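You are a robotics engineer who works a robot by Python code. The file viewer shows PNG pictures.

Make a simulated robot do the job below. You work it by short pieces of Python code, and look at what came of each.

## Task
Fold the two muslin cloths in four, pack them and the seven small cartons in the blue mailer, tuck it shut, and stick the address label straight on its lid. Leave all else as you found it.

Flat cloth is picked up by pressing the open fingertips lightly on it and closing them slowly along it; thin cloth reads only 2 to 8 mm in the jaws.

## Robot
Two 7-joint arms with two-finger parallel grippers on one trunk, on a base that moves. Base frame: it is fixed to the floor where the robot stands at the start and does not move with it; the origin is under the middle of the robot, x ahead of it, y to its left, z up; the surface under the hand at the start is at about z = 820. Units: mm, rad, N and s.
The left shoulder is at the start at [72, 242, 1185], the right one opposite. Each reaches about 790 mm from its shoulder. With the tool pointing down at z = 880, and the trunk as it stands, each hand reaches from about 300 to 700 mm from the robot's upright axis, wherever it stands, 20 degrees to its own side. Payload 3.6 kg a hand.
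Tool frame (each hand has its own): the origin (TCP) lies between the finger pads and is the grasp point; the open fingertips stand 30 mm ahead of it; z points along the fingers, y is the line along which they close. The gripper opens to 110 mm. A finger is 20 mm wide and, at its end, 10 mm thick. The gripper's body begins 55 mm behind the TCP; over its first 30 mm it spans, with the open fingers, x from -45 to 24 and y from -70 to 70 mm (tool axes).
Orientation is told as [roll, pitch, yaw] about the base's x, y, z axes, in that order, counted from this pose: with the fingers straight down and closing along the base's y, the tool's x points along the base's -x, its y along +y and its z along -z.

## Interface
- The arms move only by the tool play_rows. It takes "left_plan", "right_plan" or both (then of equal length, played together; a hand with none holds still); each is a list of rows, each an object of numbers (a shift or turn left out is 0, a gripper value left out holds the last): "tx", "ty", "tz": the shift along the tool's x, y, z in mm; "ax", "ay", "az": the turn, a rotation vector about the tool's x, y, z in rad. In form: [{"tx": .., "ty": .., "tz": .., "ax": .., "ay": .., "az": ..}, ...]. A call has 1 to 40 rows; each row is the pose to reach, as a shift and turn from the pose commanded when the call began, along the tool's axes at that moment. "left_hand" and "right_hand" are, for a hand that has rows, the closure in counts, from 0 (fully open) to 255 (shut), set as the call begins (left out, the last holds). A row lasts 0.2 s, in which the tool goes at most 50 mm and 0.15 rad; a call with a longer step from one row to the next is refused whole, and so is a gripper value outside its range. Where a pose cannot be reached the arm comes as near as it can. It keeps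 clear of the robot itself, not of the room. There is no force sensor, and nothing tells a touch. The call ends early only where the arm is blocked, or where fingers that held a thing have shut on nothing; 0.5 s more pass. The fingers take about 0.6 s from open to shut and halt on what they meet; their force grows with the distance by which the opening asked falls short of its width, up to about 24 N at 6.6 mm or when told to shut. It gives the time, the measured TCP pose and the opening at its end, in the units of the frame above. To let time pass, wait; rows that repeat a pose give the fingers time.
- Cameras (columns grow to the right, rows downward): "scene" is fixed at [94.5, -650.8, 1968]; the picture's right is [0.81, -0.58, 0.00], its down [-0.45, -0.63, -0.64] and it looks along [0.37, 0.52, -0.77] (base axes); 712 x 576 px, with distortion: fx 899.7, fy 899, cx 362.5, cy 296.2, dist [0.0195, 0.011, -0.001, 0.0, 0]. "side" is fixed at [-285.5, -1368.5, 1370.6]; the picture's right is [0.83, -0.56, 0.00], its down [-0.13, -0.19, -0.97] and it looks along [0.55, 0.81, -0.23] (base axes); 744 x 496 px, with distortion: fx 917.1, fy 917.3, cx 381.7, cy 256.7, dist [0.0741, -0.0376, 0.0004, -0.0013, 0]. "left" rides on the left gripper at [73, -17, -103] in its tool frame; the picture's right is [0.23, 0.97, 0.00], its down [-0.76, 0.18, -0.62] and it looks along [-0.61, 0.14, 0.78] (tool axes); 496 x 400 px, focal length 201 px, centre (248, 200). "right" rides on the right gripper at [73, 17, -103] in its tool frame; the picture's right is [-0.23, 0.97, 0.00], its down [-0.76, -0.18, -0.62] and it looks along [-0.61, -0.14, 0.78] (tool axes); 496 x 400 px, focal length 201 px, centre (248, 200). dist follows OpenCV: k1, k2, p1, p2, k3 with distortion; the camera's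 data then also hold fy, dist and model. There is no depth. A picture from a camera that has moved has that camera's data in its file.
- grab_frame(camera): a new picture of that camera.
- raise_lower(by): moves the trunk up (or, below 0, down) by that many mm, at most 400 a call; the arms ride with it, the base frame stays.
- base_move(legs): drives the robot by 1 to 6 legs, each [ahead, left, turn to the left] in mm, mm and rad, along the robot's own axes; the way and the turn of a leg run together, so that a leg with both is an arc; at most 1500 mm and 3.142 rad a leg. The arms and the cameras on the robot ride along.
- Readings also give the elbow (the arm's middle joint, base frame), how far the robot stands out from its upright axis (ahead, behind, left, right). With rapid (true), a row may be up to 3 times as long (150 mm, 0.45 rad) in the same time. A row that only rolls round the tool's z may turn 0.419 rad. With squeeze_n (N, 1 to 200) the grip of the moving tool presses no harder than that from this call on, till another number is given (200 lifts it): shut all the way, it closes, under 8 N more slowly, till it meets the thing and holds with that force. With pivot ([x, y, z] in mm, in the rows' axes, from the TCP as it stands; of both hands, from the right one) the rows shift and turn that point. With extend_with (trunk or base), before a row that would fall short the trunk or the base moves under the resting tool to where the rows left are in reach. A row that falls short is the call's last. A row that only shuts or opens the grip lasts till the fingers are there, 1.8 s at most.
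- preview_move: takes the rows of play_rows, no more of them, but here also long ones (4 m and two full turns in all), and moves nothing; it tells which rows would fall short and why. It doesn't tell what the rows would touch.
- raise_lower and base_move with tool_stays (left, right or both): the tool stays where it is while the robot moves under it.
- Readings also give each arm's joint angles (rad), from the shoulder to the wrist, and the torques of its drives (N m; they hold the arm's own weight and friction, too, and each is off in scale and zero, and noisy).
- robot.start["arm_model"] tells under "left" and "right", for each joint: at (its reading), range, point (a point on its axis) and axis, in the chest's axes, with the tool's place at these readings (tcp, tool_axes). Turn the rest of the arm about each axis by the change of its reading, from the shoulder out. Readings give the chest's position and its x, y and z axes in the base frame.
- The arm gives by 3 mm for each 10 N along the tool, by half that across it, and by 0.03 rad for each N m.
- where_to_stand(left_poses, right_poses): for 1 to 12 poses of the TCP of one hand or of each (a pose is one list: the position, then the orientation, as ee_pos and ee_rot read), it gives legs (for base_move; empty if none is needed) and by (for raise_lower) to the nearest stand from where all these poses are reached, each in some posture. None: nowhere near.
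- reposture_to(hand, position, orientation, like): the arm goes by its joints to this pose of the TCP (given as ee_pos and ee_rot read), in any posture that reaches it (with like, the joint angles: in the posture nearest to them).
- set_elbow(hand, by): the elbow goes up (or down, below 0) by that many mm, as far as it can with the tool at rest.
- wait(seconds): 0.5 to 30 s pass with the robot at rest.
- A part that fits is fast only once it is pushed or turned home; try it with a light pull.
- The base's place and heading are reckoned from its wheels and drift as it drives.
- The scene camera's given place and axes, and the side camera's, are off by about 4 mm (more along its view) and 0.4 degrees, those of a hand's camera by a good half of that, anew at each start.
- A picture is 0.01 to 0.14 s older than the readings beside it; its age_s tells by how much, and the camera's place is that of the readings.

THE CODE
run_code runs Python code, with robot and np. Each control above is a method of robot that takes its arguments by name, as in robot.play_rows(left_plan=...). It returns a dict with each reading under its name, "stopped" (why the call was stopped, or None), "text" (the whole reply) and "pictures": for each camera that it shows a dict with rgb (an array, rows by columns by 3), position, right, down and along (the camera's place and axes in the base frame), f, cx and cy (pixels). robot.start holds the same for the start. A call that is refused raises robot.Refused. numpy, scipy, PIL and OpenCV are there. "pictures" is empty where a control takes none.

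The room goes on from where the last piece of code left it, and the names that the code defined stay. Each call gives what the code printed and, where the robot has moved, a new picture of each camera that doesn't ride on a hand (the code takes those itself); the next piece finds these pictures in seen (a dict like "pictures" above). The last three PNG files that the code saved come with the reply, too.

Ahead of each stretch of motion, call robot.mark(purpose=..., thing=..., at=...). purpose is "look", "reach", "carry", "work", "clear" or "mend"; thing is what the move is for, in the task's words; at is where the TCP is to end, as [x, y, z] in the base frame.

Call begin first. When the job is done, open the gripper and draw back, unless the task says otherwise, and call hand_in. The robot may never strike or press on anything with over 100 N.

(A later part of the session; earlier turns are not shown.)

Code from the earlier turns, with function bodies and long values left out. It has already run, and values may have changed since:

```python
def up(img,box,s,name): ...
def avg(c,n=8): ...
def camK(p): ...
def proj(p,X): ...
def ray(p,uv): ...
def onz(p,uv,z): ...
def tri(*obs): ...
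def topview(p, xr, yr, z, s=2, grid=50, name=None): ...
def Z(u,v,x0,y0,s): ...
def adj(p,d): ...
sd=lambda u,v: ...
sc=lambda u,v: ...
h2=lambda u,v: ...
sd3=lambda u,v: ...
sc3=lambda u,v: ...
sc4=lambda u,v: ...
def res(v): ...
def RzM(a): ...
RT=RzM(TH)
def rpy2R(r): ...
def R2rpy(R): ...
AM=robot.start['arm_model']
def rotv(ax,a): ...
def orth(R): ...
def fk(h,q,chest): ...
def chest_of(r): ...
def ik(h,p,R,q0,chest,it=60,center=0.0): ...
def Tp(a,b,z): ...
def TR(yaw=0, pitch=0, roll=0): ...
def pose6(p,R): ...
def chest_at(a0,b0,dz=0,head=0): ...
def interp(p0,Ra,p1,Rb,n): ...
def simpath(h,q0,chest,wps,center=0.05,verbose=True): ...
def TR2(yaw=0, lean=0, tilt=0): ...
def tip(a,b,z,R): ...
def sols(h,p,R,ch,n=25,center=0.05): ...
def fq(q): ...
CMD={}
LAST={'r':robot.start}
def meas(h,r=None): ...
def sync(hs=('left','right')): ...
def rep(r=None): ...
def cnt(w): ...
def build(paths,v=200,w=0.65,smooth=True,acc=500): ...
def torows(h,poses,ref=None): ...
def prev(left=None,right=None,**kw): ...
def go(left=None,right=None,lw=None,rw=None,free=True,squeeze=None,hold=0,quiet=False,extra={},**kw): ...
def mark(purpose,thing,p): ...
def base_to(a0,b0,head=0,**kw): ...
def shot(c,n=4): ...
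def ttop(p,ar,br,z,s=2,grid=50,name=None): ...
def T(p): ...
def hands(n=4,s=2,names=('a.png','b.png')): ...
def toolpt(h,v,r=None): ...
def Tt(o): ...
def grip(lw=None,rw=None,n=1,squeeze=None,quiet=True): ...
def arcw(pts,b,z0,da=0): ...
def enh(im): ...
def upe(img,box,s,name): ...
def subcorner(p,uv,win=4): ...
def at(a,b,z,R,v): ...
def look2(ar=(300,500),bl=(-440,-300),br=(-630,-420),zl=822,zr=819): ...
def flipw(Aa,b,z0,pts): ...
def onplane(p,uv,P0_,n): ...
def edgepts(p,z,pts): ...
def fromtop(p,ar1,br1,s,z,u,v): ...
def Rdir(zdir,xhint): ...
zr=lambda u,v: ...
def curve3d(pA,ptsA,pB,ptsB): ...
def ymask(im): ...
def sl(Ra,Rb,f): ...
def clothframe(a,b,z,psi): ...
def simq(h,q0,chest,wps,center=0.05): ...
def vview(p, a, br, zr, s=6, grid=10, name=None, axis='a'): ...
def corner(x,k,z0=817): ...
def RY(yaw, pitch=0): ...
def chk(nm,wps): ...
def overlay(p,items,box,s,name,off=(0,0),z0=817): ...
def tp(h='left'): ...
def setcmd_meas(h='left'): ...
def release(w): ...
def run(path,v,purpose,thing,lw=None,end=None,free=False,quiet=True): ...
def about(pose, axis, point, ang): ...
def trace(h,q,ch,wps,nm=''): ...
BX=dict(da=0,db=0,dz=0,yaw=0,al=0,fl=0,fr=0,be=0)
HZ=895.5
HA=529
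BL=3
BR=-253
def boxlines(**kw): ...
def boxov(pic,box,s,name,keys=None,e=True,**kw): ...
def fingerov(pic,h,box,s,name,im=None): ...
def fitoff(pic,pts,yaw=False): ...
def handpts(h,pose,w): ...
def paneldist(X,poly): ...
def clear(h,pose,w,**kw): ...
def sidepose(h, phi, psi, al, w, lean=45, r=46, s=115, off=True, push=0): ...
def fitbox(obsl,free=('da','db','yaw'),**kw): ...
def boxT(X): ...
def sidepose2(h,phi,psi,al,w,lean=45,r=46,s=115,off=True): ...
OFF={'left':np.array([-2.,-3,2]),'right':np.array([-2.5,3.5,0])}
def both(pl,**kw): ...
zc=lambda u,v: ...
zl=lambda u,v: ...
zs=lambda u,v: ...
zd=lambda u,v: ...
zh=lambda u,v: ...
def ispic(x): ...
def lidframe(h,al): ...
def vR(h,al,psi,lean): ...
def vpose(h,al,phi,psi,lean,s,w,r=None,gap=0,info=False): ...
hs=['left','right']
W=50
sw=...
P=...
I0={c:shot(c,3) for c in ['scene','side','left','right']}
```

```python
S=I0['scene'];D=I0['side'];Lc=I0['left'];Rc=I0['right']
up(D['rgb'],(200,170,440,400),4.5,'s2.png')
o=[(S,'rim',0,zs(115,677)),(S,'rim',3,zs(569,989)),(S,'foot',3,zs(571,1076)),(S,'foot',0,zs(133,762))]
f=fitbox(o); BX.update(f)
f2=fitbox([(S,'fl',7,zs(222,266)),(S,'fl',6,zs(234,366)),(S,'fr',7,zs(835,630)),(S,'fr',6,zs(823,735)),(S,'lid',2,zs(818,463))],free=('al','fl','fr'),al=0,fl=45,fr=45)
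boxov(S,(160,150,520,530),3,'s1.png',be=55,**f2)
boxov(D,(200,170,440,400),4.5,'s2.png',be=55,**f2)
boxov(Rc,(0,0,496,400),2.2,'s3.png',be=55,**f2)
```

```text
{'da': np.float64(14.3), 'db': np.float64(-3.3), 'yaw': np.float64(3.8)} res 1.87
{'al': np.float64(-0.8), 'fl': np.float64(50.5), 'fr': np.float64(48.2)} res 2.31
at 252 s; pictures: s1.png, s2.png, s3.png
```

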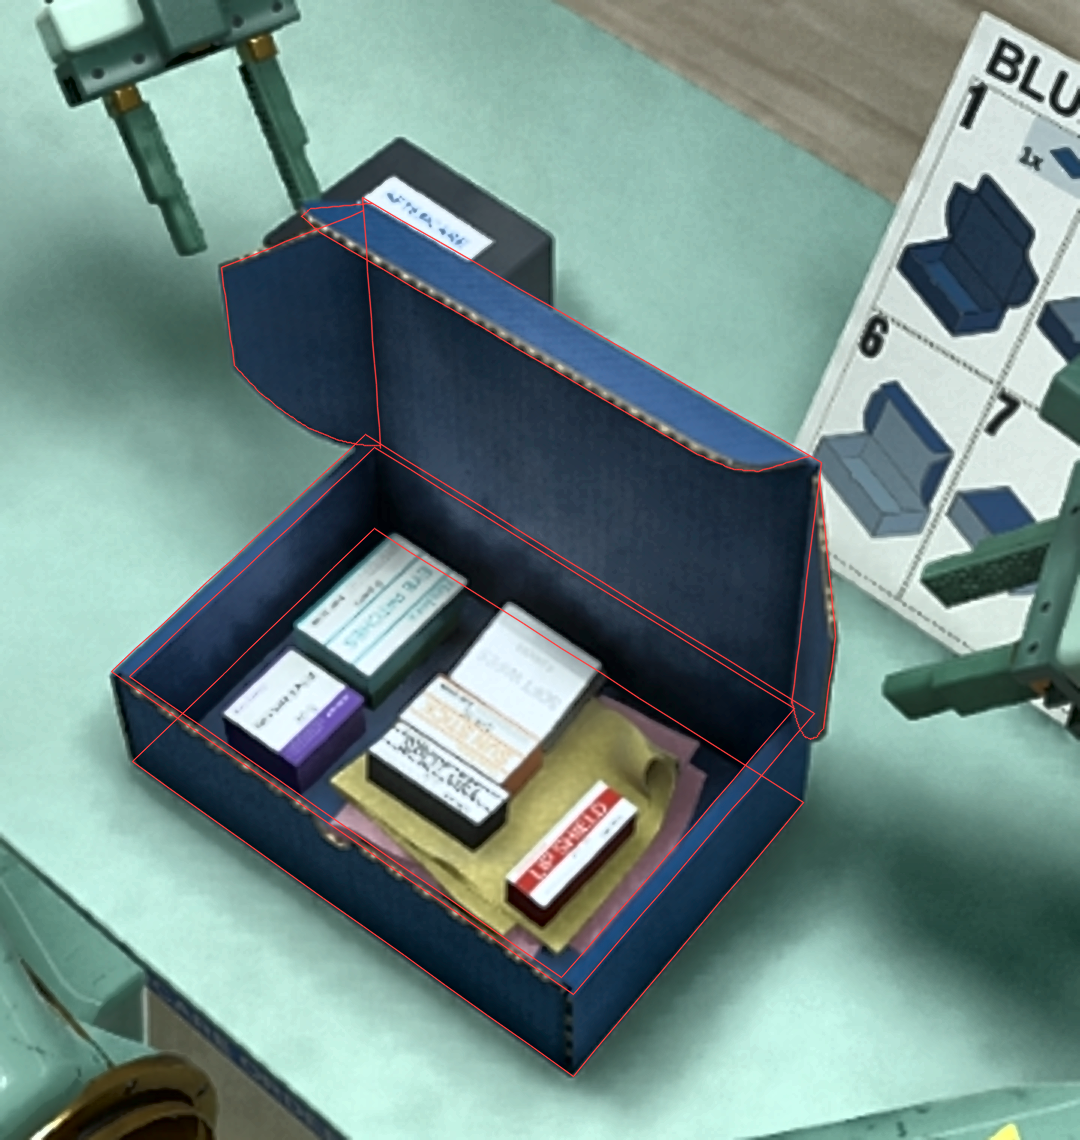

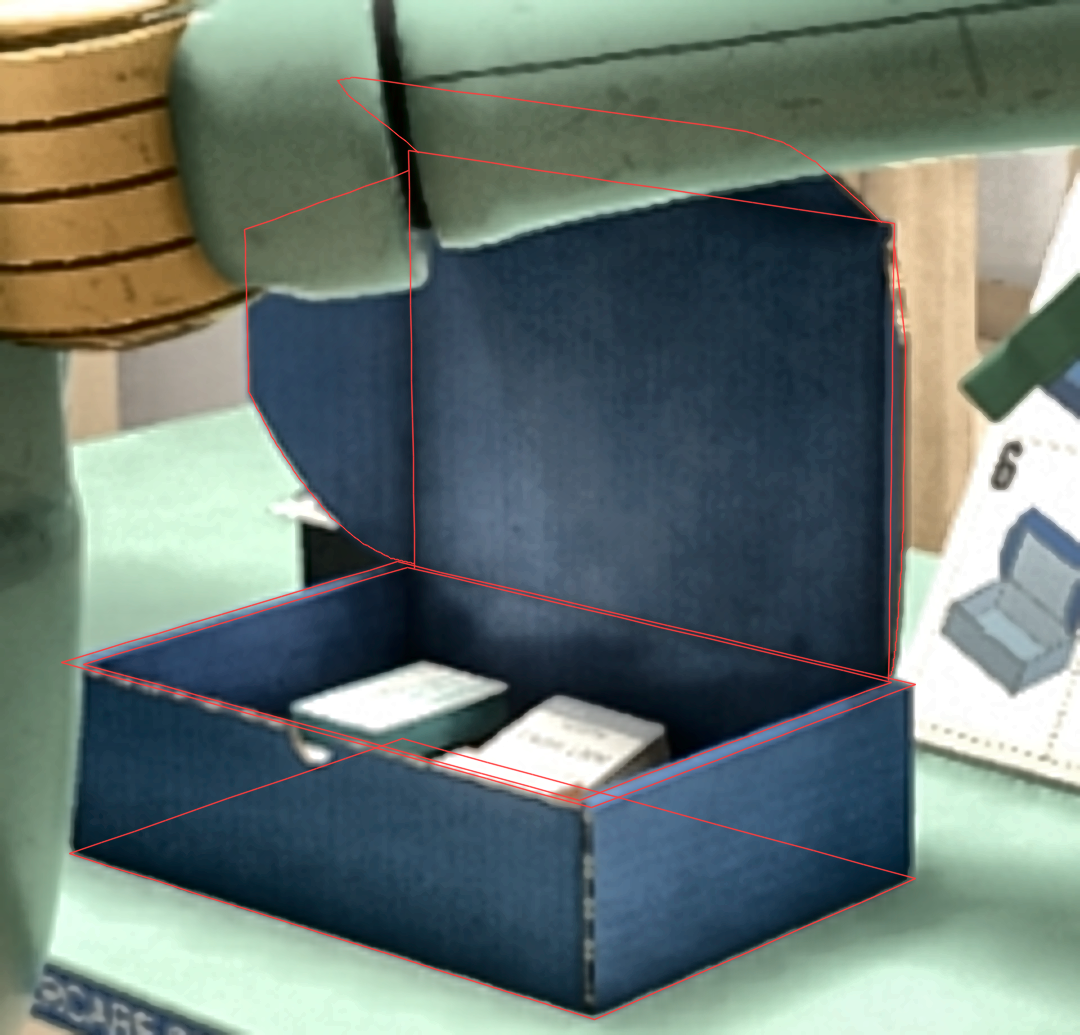

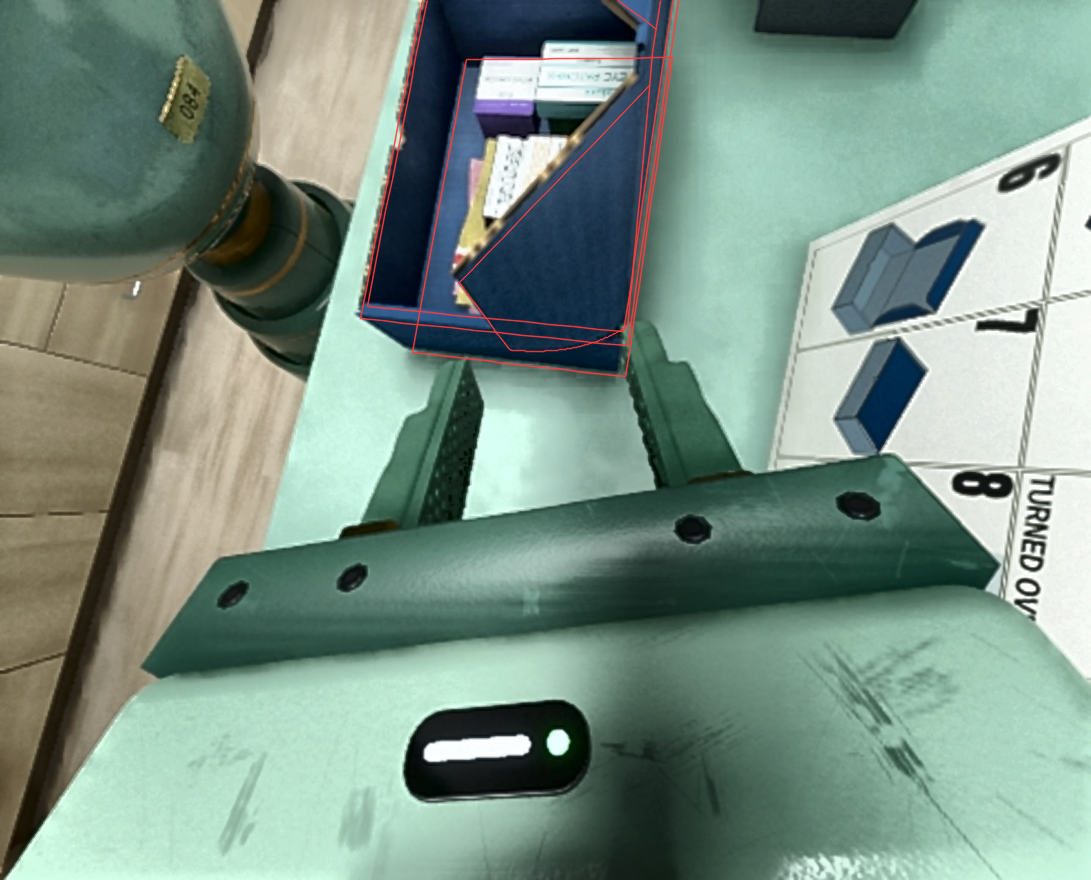

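```python
oR=[(Rc,'rim',3,zh(359,315)),(Rc,'foot',2,zh(617,370)),(Rc,'fr',7,zh(455,270)),(Rc,'fr',6,zh(497,338)),(Rc,'fr',8,zh(638,76))]
fR=fitbox(oR,free=('da','db','dz','fr','al'),al=0,fr=49)
oL=[(Lc,'rim',0,zh(314,175)),(Lc,'foot',0,zh(343,59)),(Lc,'foot',1,zh(641,30)),(Lc,'rim',1,zh(626,160)),(Lc,'fl',6,zh(478,267)),(Lc,'fl',7,zh(453,435))]
fL=fitbox(oL,free=('da','db','dz','fl','al'),al=0,fl=49)
boxov(Rc,(130,0,330,200),5,'s1.png',be=55,fl=50,**fR)
boxov(Lc,(130,0,330,240),4.5,'s2.png',be=55,fr=50,**fL)
print(BX)
```

```text
{'da': np.float64(7.4), 'db': np.float64(1.6), 'dz': np.float64(-3.3), 'fr': np.float64(48.3), 'al': np.float64(-1.9)} res 2.14
{'da': np.float64(9.5), 'db': np.float64(-7.8), 'dz': np.float64(4.3), 'fl': np.float64(43.3), 'al': np.float64(-0.8)} res 2.95
{'da': np.float64(14.32445621846151), 'db': np.float64(-3.2774950687847544), 'dz': 0, 'yaw': np.float64(3.840233777395048), 'al': 0, 'fl': 0, 'fr': 0, 'be': 0}
at 252 s; pictures: s1.png, s2.png
```

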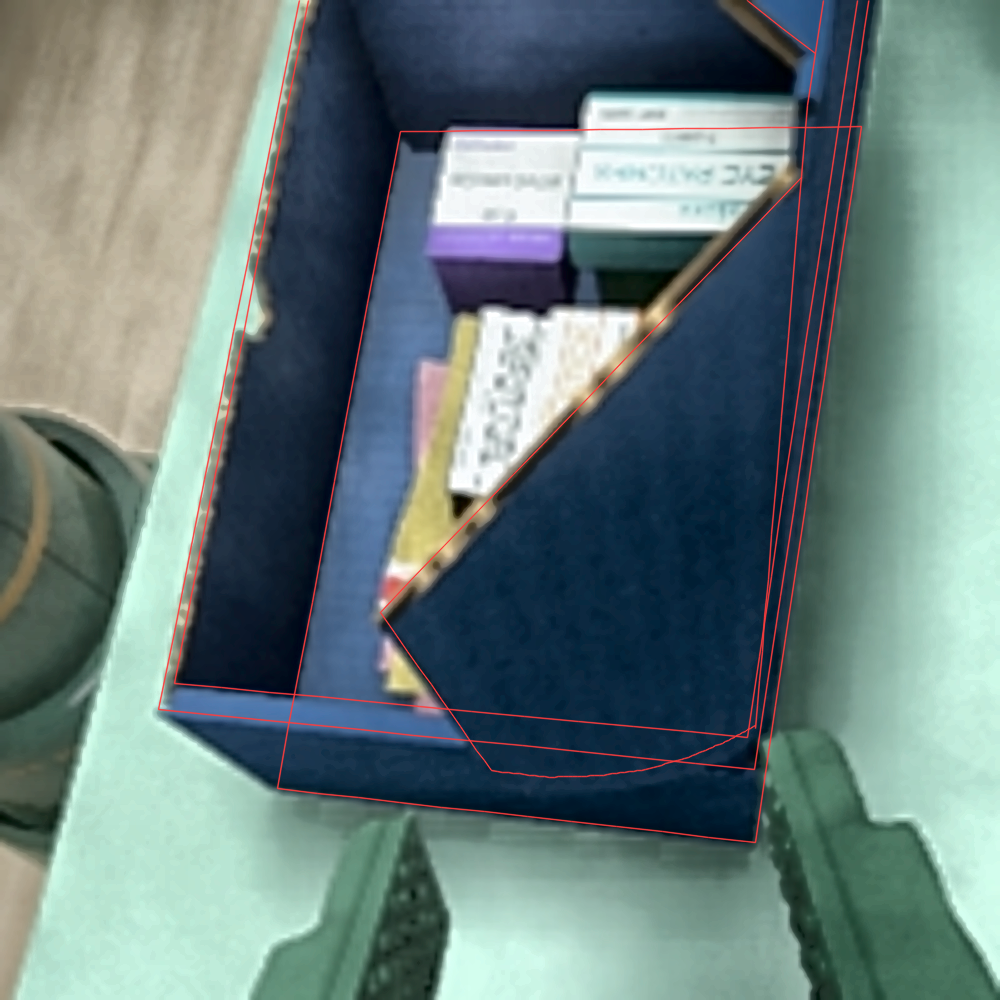

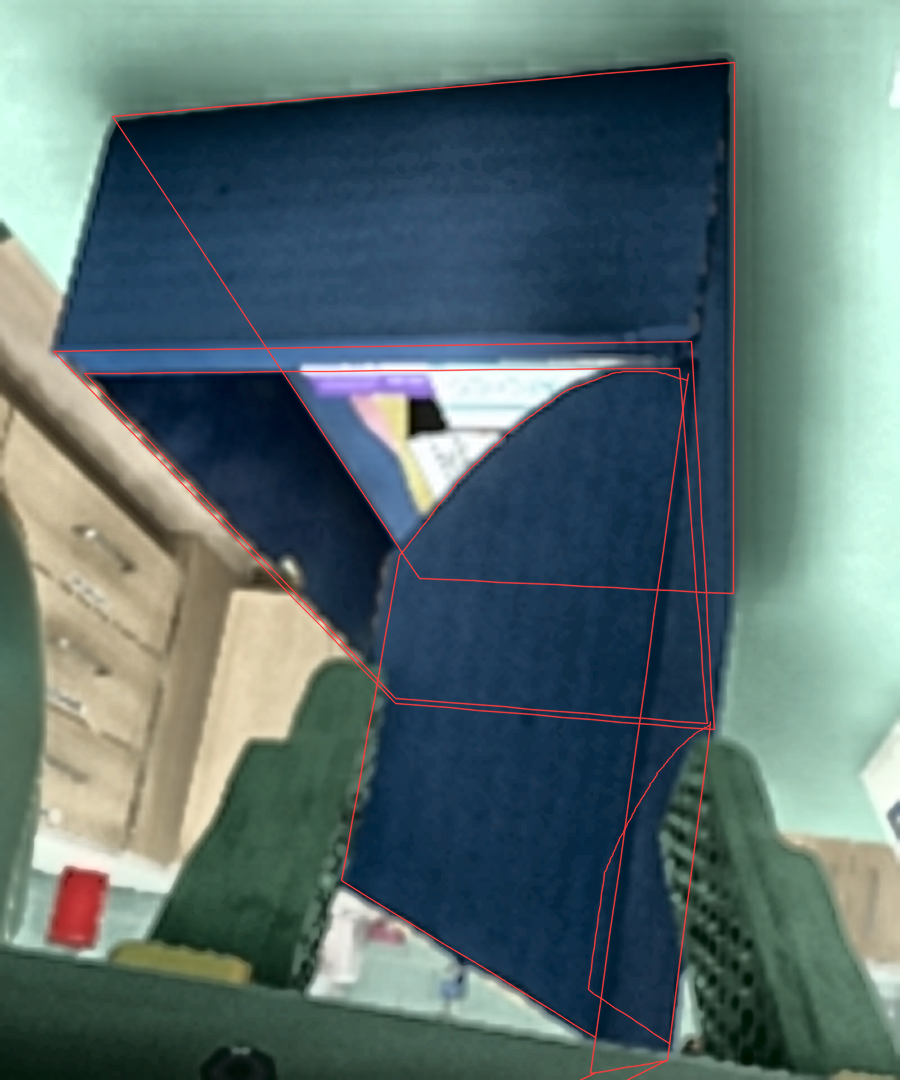

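```python
OFF={'left':np.array([-3,-3.7,3.]),'right':np.array([-3.5,4.2,-1.5])}
sw=[(0,95,-20,45,137),(7,95,-21,46,132),(14,95,-23,48,129),(22,95,-25,50,127),(30,95,-27,52,126),(40,95,-31,55,126),(50,93,-36,59,126),(57,91,-40,62,126)]
P={h:[vpose(h,0,36,-20,45,137,W,r=54),vpose(h,0,55,-20,45,137,W,r=46),vpose(h,0,75,-20,45,137,W,r=44),vpose(h,0,*sw[0][1:],W,gap=1.5)]+[vpose(h,*p,W) for p in sw[1:4]] for h in hs}
for h in hs:
    print(h,[np.round(T(p[0]+30*p[1][:,2])) for p in P[h]])
    for f_ in (0,.33,.66,1): print(clear(h,(CMD[h][0]*(1-f_)+P[h][0][0]*f_,P[h][0][1]),W,al=-.8,fl=48,fr=48,be=55))
    print(clear(h,P[h][1],W,al=-.8,fl=55,fr=55,be=55),clear(h,P[h][2],W,al=-.8,fl=75,fr=75,be=55))
vv=[100,70,60,50,50,50,50]
if prev(**P,v=vv):
    mark('work','the mailer lid and its side flaps',P['right'][-1][0])
    go(**P,v=vv,free=False)
I1={c:shot(c,3) for c in ['scene','side','left','right']}
up(I1['scene']['rgb'],(160,150,520,530),3,'s1.png')
upe(I1['left']['rgb'],(0,0,496,400),2.2,'s2.png')
upe(I1['right']['rgb'],(0,0,496,400),2.2,'s3.png')
```

```text
left [array([ 531.,   41., 1029.]), array([ 525.,   24., 1029.]), array([ 514.,   11., 1029.]), array([ 514.,   -4., 1029.]), array([ 497.,   -6., 1021.]), array([ 484.,   -8., 1013.]), array([ 470.,  -10., 1003.])]
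{}
{}
{'f-/fl': 10.9}
{'f-/fl': 4.8}
{'f+/lid': 12.0, 'f+/fl': 12.0, 'f-/fl': 0.2} {'f+/lid': 0.4, 'f+/fl': 2.3, 'f-/fl': 0.0}
right [array([ 553., -285., 1025.]), array([ 545., -269., 1025.]), array([ 532., -257., 1025.]), array([ 530., -242., 1025.]), array([ 513., -242., 1016.]), array([ 500., -242., 1008.]), array([ 485., -242.,  998.])]
{}
{}
{'f-/fr': 7.4}
{'f-/fr': 4.2}
{'f+/lid': 11.8, 'f+/fr': 11.8, 'f-/fr': 0.2} {'f+/lid': 0.4, 'f+/fr': 2.7, 'f-/fr': 0.4}
rows 13 | every row is in reach
t 255.3 stopped: None
left  tcp [ 470.8   15.  1032.3] tip [ 470.2   -6.  1010.8] w 49.1 q  1.11  0.89 -0.83  1.97  2.25 -1.57 -0.71 elbow [ 282.5  344.4 1076.1] dev [0.6 4.  7.9] [-0.1  0.6 -0.2]
right tcp [ 490.1 -266.3 1025. ] tip [ 486.8 -245.7 1003.4] w 49.9 q  1.87  0.91 -1.84  1.81 -1.13  1.13 -1.94 elbow [ 306.7 -596.2 1209. ] dev [ 1.4 -3.4  5.1] [-0.2  0.2  0.2]
at 256 s; pictures: scene, side, s1.png, s2.png, s3.png
```

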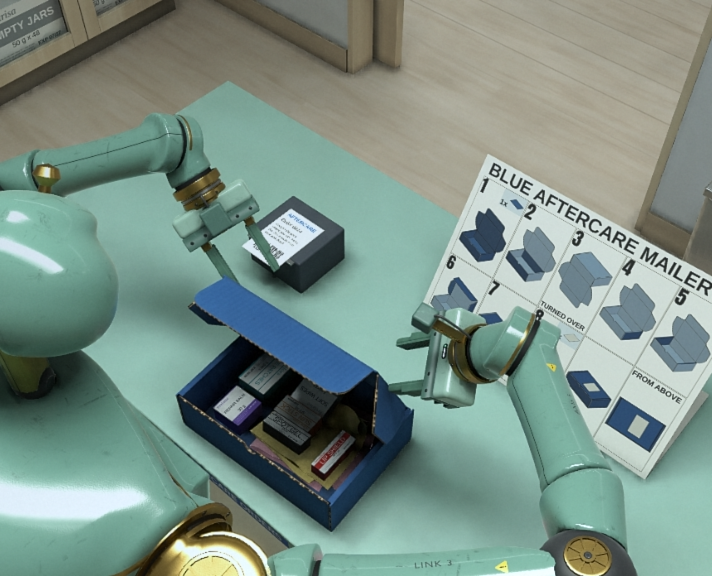

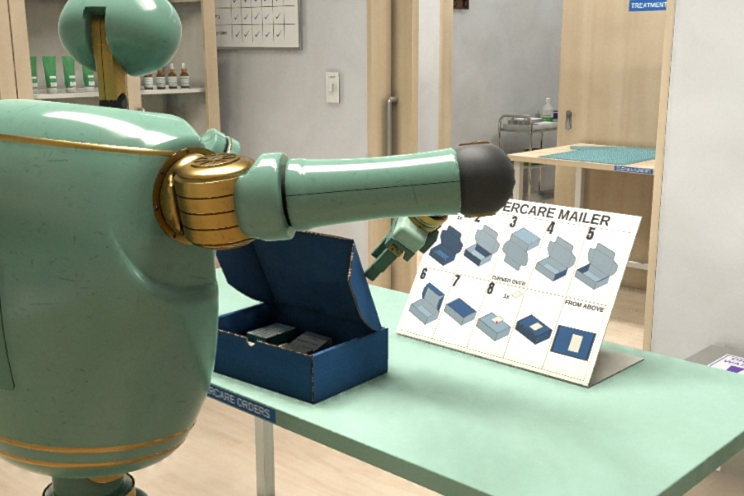

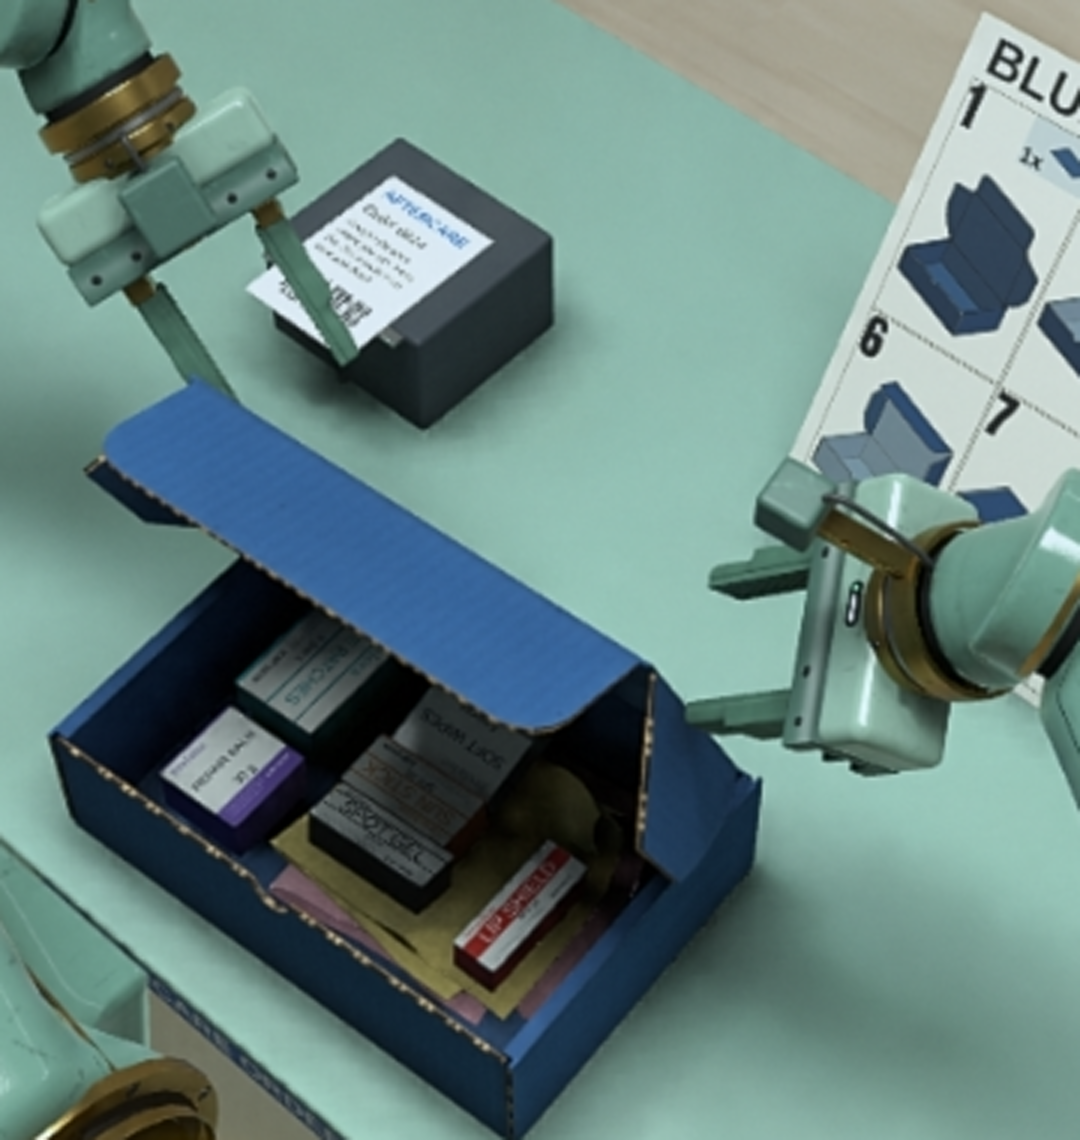

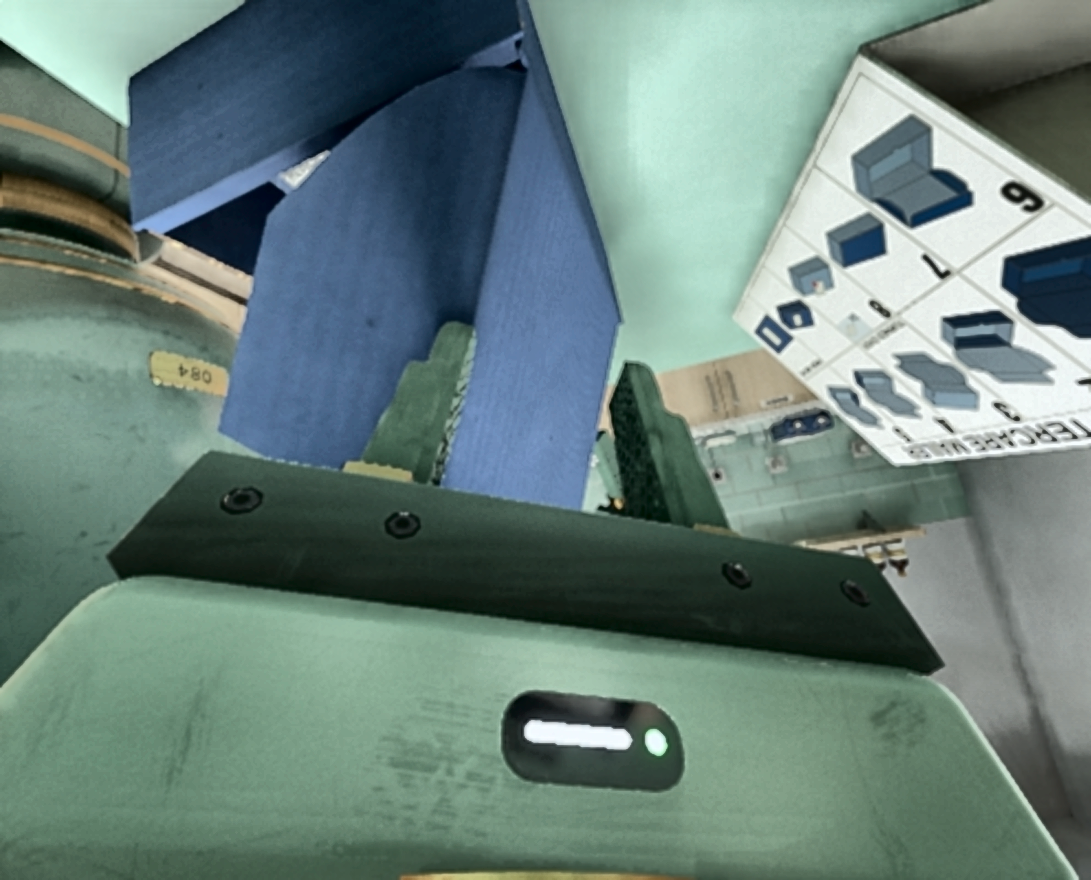

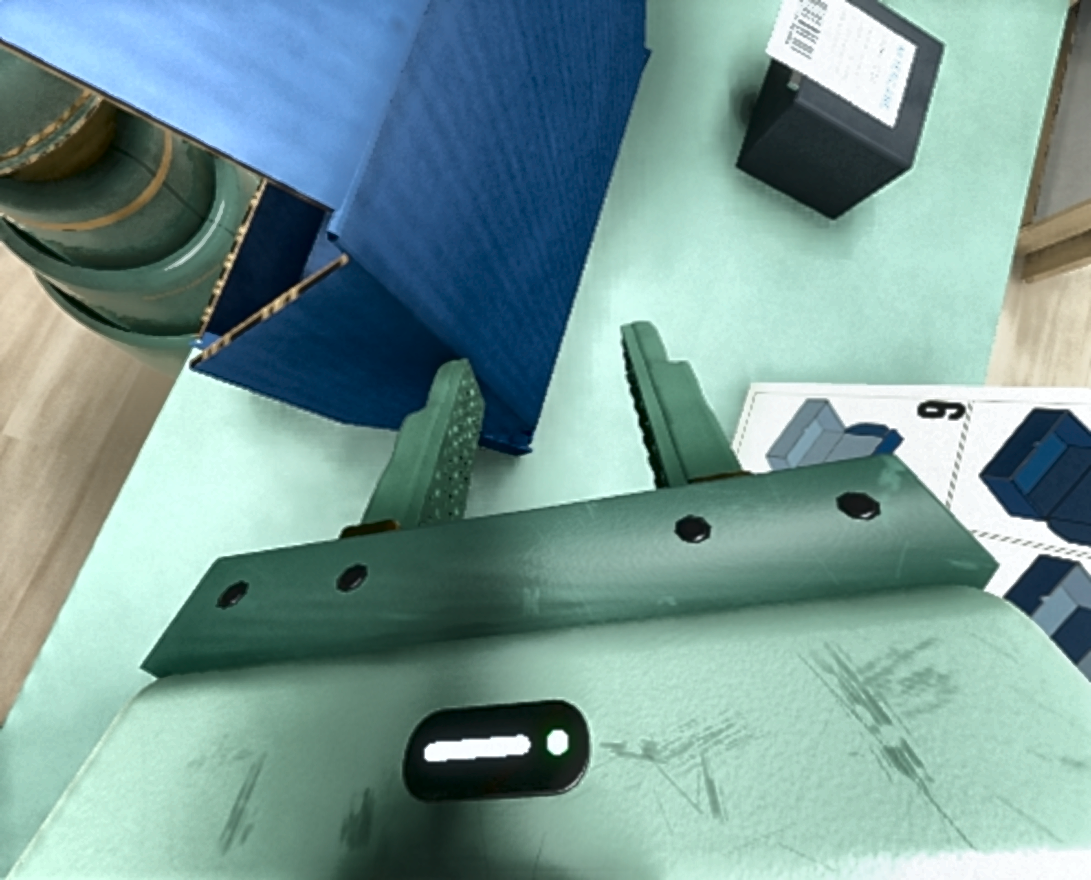

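```python
S=I1['scene'];D=I1['side'];Lc=I1['left'];Rc=I1['right']
o=[(S,'rim',0,zs(50,738)),(S,'rim',3,zs(511,1062)),(S,'foot',0,zs(73,818)),(S,'rim',2,zs(762,778)),(S,'foot',2,zs(754,867))]
f=fitbox(o); BX.update(f)
f2=fitbox([(S,'fl',7,zs(86,470)),(S,'fl',6,zs(142,520)),(S,'fr',7,zs(641,849)),(S,'fr',6,zs(679,882)),(S,'lid',2,zs(651,663))],free=('al','fl','fr'),al=30,fl=50,fr=50)
boxov(S,(160,150,520,540),3,'s1.png',be=55,**f2)
boxov(D,(200,170,440,410),4.5,'s2.png',be=55,**f2)
for h in hs: print(h,LAST['r'][h+'_joint torques'] if h+'_joint torques' in LAST['r'] else [k for k in LAST['r']])
```

```text
{'da': np.float64(-28.7), 'db': np.float64(-7.4), 'yaw': np.float64(3.7)} res 2.02
{'al': np.float64(24.2), 'fl': np.float64(60.5), 'fr': np.float64(65.3)} res 1.94
left [5.29, -0.8, -0.59, 3.81, 0.48, 0.0, -0.03]
right [8.16, -4.31, 4.81, 3.62, 1.48, 0.13, 0.23]
at 256 s; pictures: s1.png, s2.png
```

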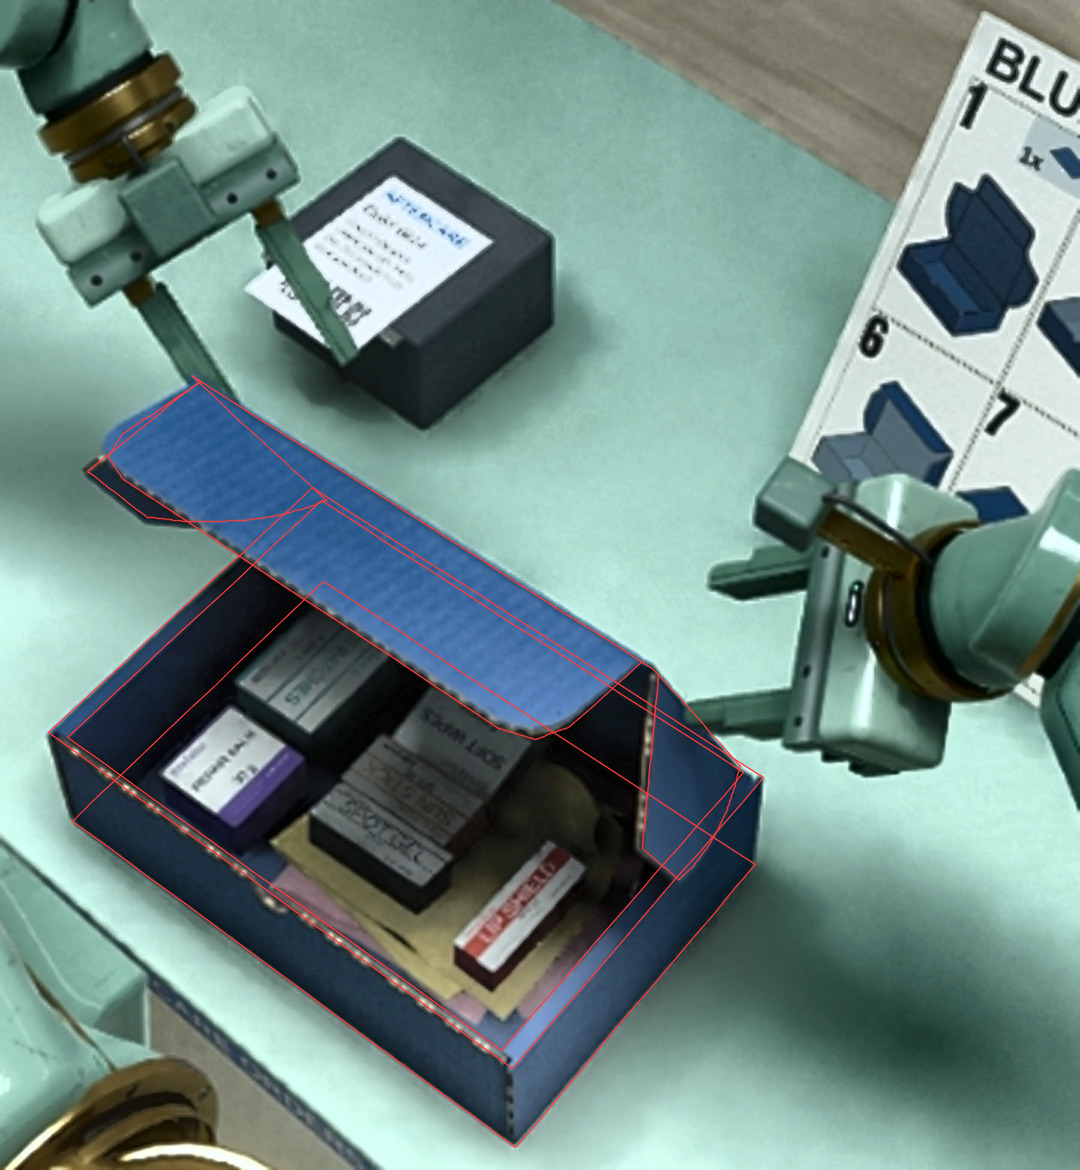

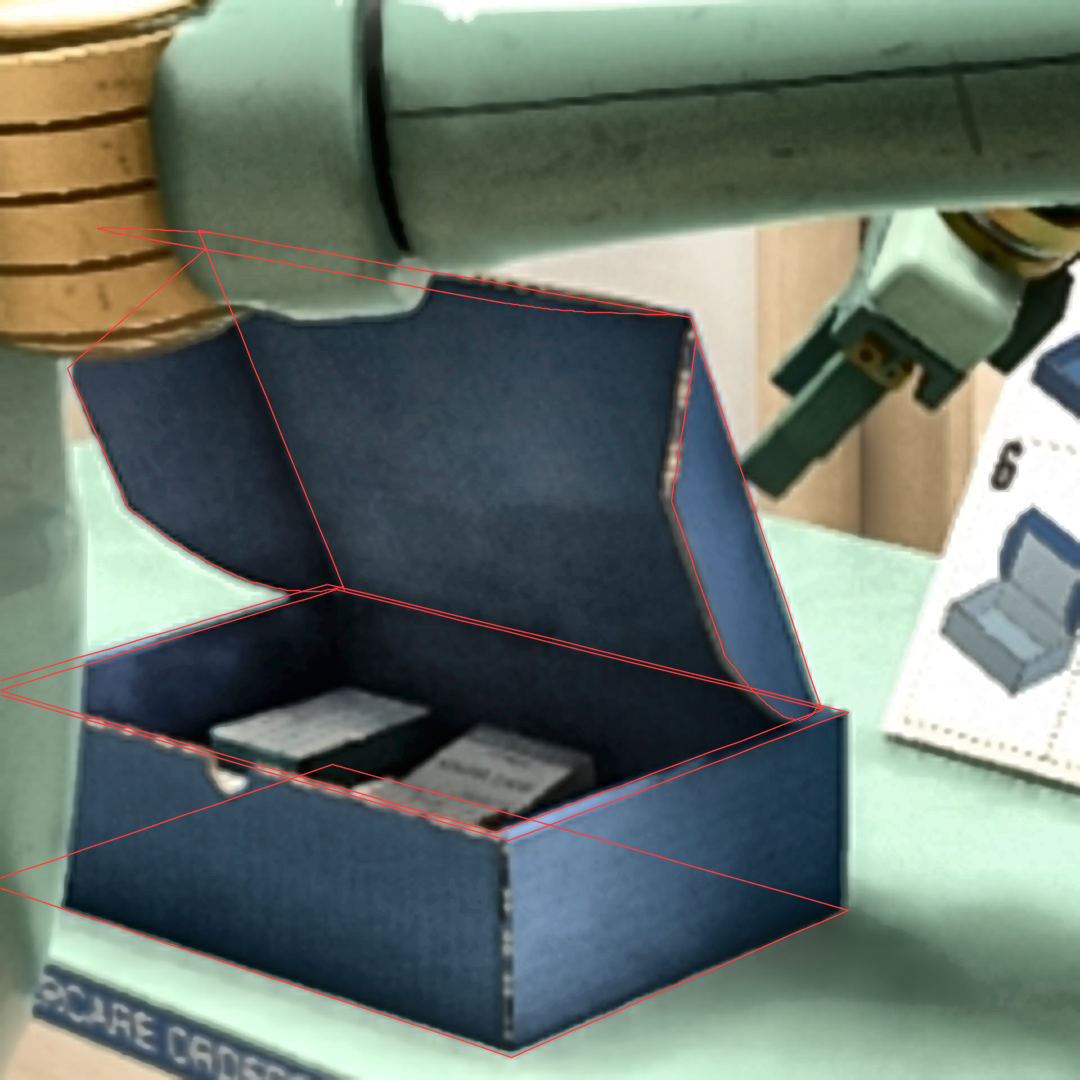

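```python
from scipy.optimize import brentq
print(np.round(AM['left']['range'],2).T)
def wide(h,al,phi,lean,s,w=106,d=12,gap=2,out=0,th=None,info=False):
    O,u,n,ob,sg=lidframe(h,al); f=np.radians(phi)
    rad=ob*np.cos(f)+n*np.sin(f); nout=ob*np.sin(f)-n*np.cos(f)
    E=rad*68+nout*1.5
    if th is None: th=brentq(lambda t:E@n+d*np.sin(np.radians(t))-w*np.cos(np.radians(t))+1.5+gap,5,85)
    t_=np.radians(th); t=-ob*np.cos(t_)+n*np.sin(t_); y=-ob*np.sin(t_)-n*np.cos(t_)
    R=vR(h,al,-th,lean); Rt=RT.T@R
    cf=max([np.array([x,-w/2,30.]) for x in(-9.5,9.5)],key=lambda c:(Rt@c)@t)
    F=O+u*s+E+t*d-y*out
    if info:
        X=F+y*w-O; print(h,'al',al,'phi',phi,'th %.0f'%th,'rear: in %.0f behind %.1f'%(-X@ob,-X@n-1.5),'toolz',np.round(Rt[:,2],2),'F',np.round(F))
    return at(*(F+OFF[h]),R,cf)
W=106
plan=[(8,49,28,136),(8,62,28,136),(8,78,28,136),(8,95,28,136),(18,95,34,135),(28,95,42,135),(38,95,50,135),(48,94,58,135),(52,93,60,135)]
for h in hs:
    for p in plan:
        ps=wide(h,*p,info=True); print('    ',clear(h,ps,W,al=p[0],fl=p[1],fr=p[1],be=54))
P={h:[wide(h,8,30,28,140,th=52,d=0)]+[wide(h,*p) for p in plan] for h in hs}
prev(**P)
for h in hs: trace(h,LAST['r'][h+'_joint angles'],chest_of(LAST['r']),P[h])
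```

```text
[[-1.1 -0.4 -2.6  0.  -2.9 -2.9 -3. ]
 [ 3.   2.6  2.6  2.5  2.9  2.9  3. ]]
left al 8 phi 49 th 53 rear: in 46 behind 2.0 toolz [-0.2 -0.3 -0.9] F [ 411.   35. 1022.]
     {'f+/lid': 0.4, 'f-/fl': 0.3}
left al 8 phi 62 th 47 rear: in 53 behind 2.0 toolz [-0.2 -0.3 -0.9] F [ 404.   21. 1021.]
     {'f+/lid': 0.4, 'f-/fl': 0.4}
left al 8 phi 78 th 43 rear: in 65 behind 2.0 toolz [-0.2 -0.4 -0.9] F [ 399.    2. 1020.]
     {'f+/lid': 0.4, 'f-/fl': 0.7}
left al 8 phi 95 th 42 rear: in 84 behind 2.0 toolz [-0.2 -0.4 -0.9] F [ 399.  -18. 1020.]
     {'f+/lid': 0.4, 'f-/fl': 1.1, 'body/tuck': 7.9}
left al 18 phi 95 th 42 rear: in 84 behind 2.0 toolz [-0.1 -0.4 -0.9] F [ 379.  -19. 1000.]
     {'f+/lid': 1.1, 'f-/fl': 0.6, 'body/tuck': 9.1}
left al 28 phi 95 th 42 rear: in 84 behind 2.0 toolz [-0.  -0.5 -0.9] F [363. -21. 979.]
     {'f+/lid': 1.8, 'f-/fl': 0.1, 'body/tuck': 11.9}
left al 38 phi 95 th 42 rear: in 84 behind 2.0 toolz [ 0.  -0.6 -0.8] F [350. -21. 955.]
     {'f+/lid': 2.6, 'f-/fl': 0.2, 'body/lid': 11.6}
left al 48 phi 94 th 41 rear: in 82 behind 2.0 toolz [ 0.1 -0.6 -0.8] F [342. -21. 929.]
     {'f+/lid': 3.4, 'f-/fl': 0.3}
left al 52 phi 93 th 41 rear: in 81 behind 2.0 toolz [ 0.1 -0.7 -0.8] F [340. -20. 919.]
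     {'f+/lid': 3.7, 'f-/fl': 0.2}
right al 8 phi 49 th 53 rear: in 46 behind 2.0 toolz [-0.3  0.3 -0.9] F [ 433. -298. 1022.]
     {'f+/lid': 0.3, 'f-/fr': 0.3}
right al 8 phi 62 th 47 rear: in 53 behind 2.0 toolz [-0.2  0.3 -0.9] F [ 424. -285. 1021.]
     {'f+/lid': 0.2, 'f-/fr': 0.3}
right al 8 phi 78 th 43 rear: in 65 behind 2.0 toolz [-0.2  0.3 -0.9] F [ 416. -267. 1020.]
     {'f+/lid': 0.2, 'f-/fr': 0.4, 'body/tuck': 11.3}
right al 8 phi 95 th 42 rear: in 84 behind 2.0 toolz [-0.2  0.3 -0.9] F [ 414. -247. 1020.]
     {'f+/lid': 0.2, 'f-/fr': 0.7, 'body/tuck': 4.0}
right al 18 phi 95 th 42 rear: in 84 behind 2.0 toolz [-0.1  0.4 -0.9] F [ 394. -248. 1000.]
     {'f+/lid': 0.3, 'f-/fr': 0.8, 'body/lid': 11.6, 'body/tuck': 4.5}
right al 28 phi 95 th 42 rear: in 84 behind 2.0 toolz [-0.1  0.5 -0.9] F [ 377. -249.  979.]
     {'f+/lid': 0.3, 'f-/fr': 0.8, 'body/lid': 9.9, 'body/tuck': 8.7}
right al 38 phi 95 th 42 rear: in 84 behind 2.0 toolz [-0.   0.6 -0.8] F [ 365. -250.  955.]
     {'f+/lid': 0.2, 'f-/fr': 1.2, 'body/lid': 8.5, 'body/tuck': 10.0}
right al 48 phi 94 th 41 rear: in 82 behind 2.0 toolz [-0.   0.6 -0.8] F [ 357. -252.  929.]
     {'f+/lid': 0.1, 'f-/fr': 0.7, 'body/lid': 8.9, 'body/tuck': 10.9}
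right al 52 phi 93 th 41 rear: in 81 behind 2.0 toolz [-0.   0.7 -0.8] F [ 355. -253.  919.]
     {'f+/lid': 0.2, 'f-/fr': 0.6, 'f-/rim': 10.1, 'body/lid': 9.1}
rows 14 | every row is in reach
 left tip [ 475.   20. 1034.]  1.61  0.73 -1.25  1.73  2.60 -2.08 -0.68 e0 m0.27 elbow [ 347.  303. 1165.] wrist [ 525.   86. 1237.]
 left tip [ 449.   -4. 1026.]  1.68  0.73 -1.37  1.84  2.55 -1.92 -0.70 e0 m0.27 elbow [ 348.  302. 1178.] wrist [ 500.   61. 1230.]
 left tip [ 445.  -14. 1025.]  1.69  0.74 -1.39  1.89  2.49 -1.81 -0.63 e0 m0.32 elbow [ 345.  306. 1181.] wrist [ 489.   59. 1228.]
 left tip [ 443.  -29. 1025.]  1.68  0.73 -1.38  1.92  2.44 -1.75 -0.54 e0 m0.37 elbow [ 347.  303. 1180.] wrist [ 480.   50. 1227.]
 left tip [ 443.  -48. 1025.]  1.68  0.68 -1.38  1.91  2.41 -1.73 -0.49 e0 m0.43 elbow [ 357.  290. 1178.] wrist [ 479.   32. 1226.]
 left tip [ 422.  -50. 1012.]  1.59  0.76 -1.32  2.10  2.22 -1.61 -0.51 e0 m0.42 elbow [ 340.  311. 1159.] wrist [ 438.   44. 1211.]
 left tip [404. -51. 997.]  1.48  0.85 -1.28  2.24  2.06 -1.47 -0.59 e0 m0.28 elbow [ 319.  331. 1137.] wrist [ 406.   59. 1188.]
 left tip [388. -53. 979.]  1.34  0.92 -1.24  2.34  1.89 -1.35 -0.71 e0 m0.18 elbow [ 297.  346. 1114.] wrist [ 381.   73. 1160.]
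 left tip [376. -53. 959.]  1.20  0.98 -1.21  2.39  1.74 -1.22 -0.88 e0 m0.12 elbow [ 273.  359. 1094.] wrist [ 363.   86. 1129.]
 left tip [372. -53. 950.]  1.14  0.99 -1.20  2.42  1.67 -1.18 -0.93 e0 m0.09 elbow [ 263.  362. 1087.] wrist [ 354.   89. 1118.]
 right tip [ 494. -274. 1029.]  1.98  0.67 -1.80  1.60 -1.52  1.76 -2.25 e0 m0.73 elbow [ 349. -540. 1245.] wrist [ 551. -334. 1233.]
 right tip [ 465. -254. 1021.]  1.91  0.69 -1.70  1.73 -1.59  1.75 -2.13 e0 m0.77 elbow [ 350. -543. 1229.] wrist [ 524. -312. 1225.]
 right tip [ 460. -245. 1021.]  1.86  0.71 -1.64  1.78 -1.61  1.71 -1.97 e0 m0.73 elbow [ 348. -549. 1218.] wrist [ 513. -311. 1224.]
 right tip [ 456. -230. 1020.]  1.83  0.71 -1.60  1.82 -1.63  1.67 -1.82 e0 m0.69 elbow [ 349. -548. 1212.] wrist [ 503. -303. 1222.]
 right tip [ 454. -211. 1020.]  1.82  0.66 -1.58  1.82 -1.63  1.64 -1.75 e0 m0.69 elbow [ 357. -537. 1210.] wrist [ 499. -286. 1222.]
 right tip [ 433. -212. 1008.]  1.76  0.77 -1.54  2.01 -1.69  1.49 -1.66 e0 m0.50 elbow [ 338. -565. 1193.] wrist [ 460. -302. 1206.]
 right tip [ 414. -213.  993.]  1.67  0.87 -1.51  2.15 -1.72  1.34 -1.65 e0 m0.37 elbow [ 317. -588. 1173.] wrist [ 431. -322. 1183.]
 right tip [ 398. -213.  975.]  1.56  0.96 -1.49  2.24 -1.76  1.20 -1.70 e0 m0.27 elbow [ 296. -606. 1153.] wrist [ 407. -339. 1155.]
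 right tip [ 386. -214.  955.]  1.45  1.02 -1.49  2.29 -1.78  1.07 -1.80 e0 m0.22 elbow [ 276. -619. 1135.] wrist [ 391. -354. 1124.]
 right tip [ 382. -215.  946.]  1.40  1.05 -1.48  2.31 -1.83  1.02 -1.82 e0 m0.20 elbow [ 267. -624. 1129.] wrist [ 382. -358. 1113.]
at 256 s; pictures: scene, side
```

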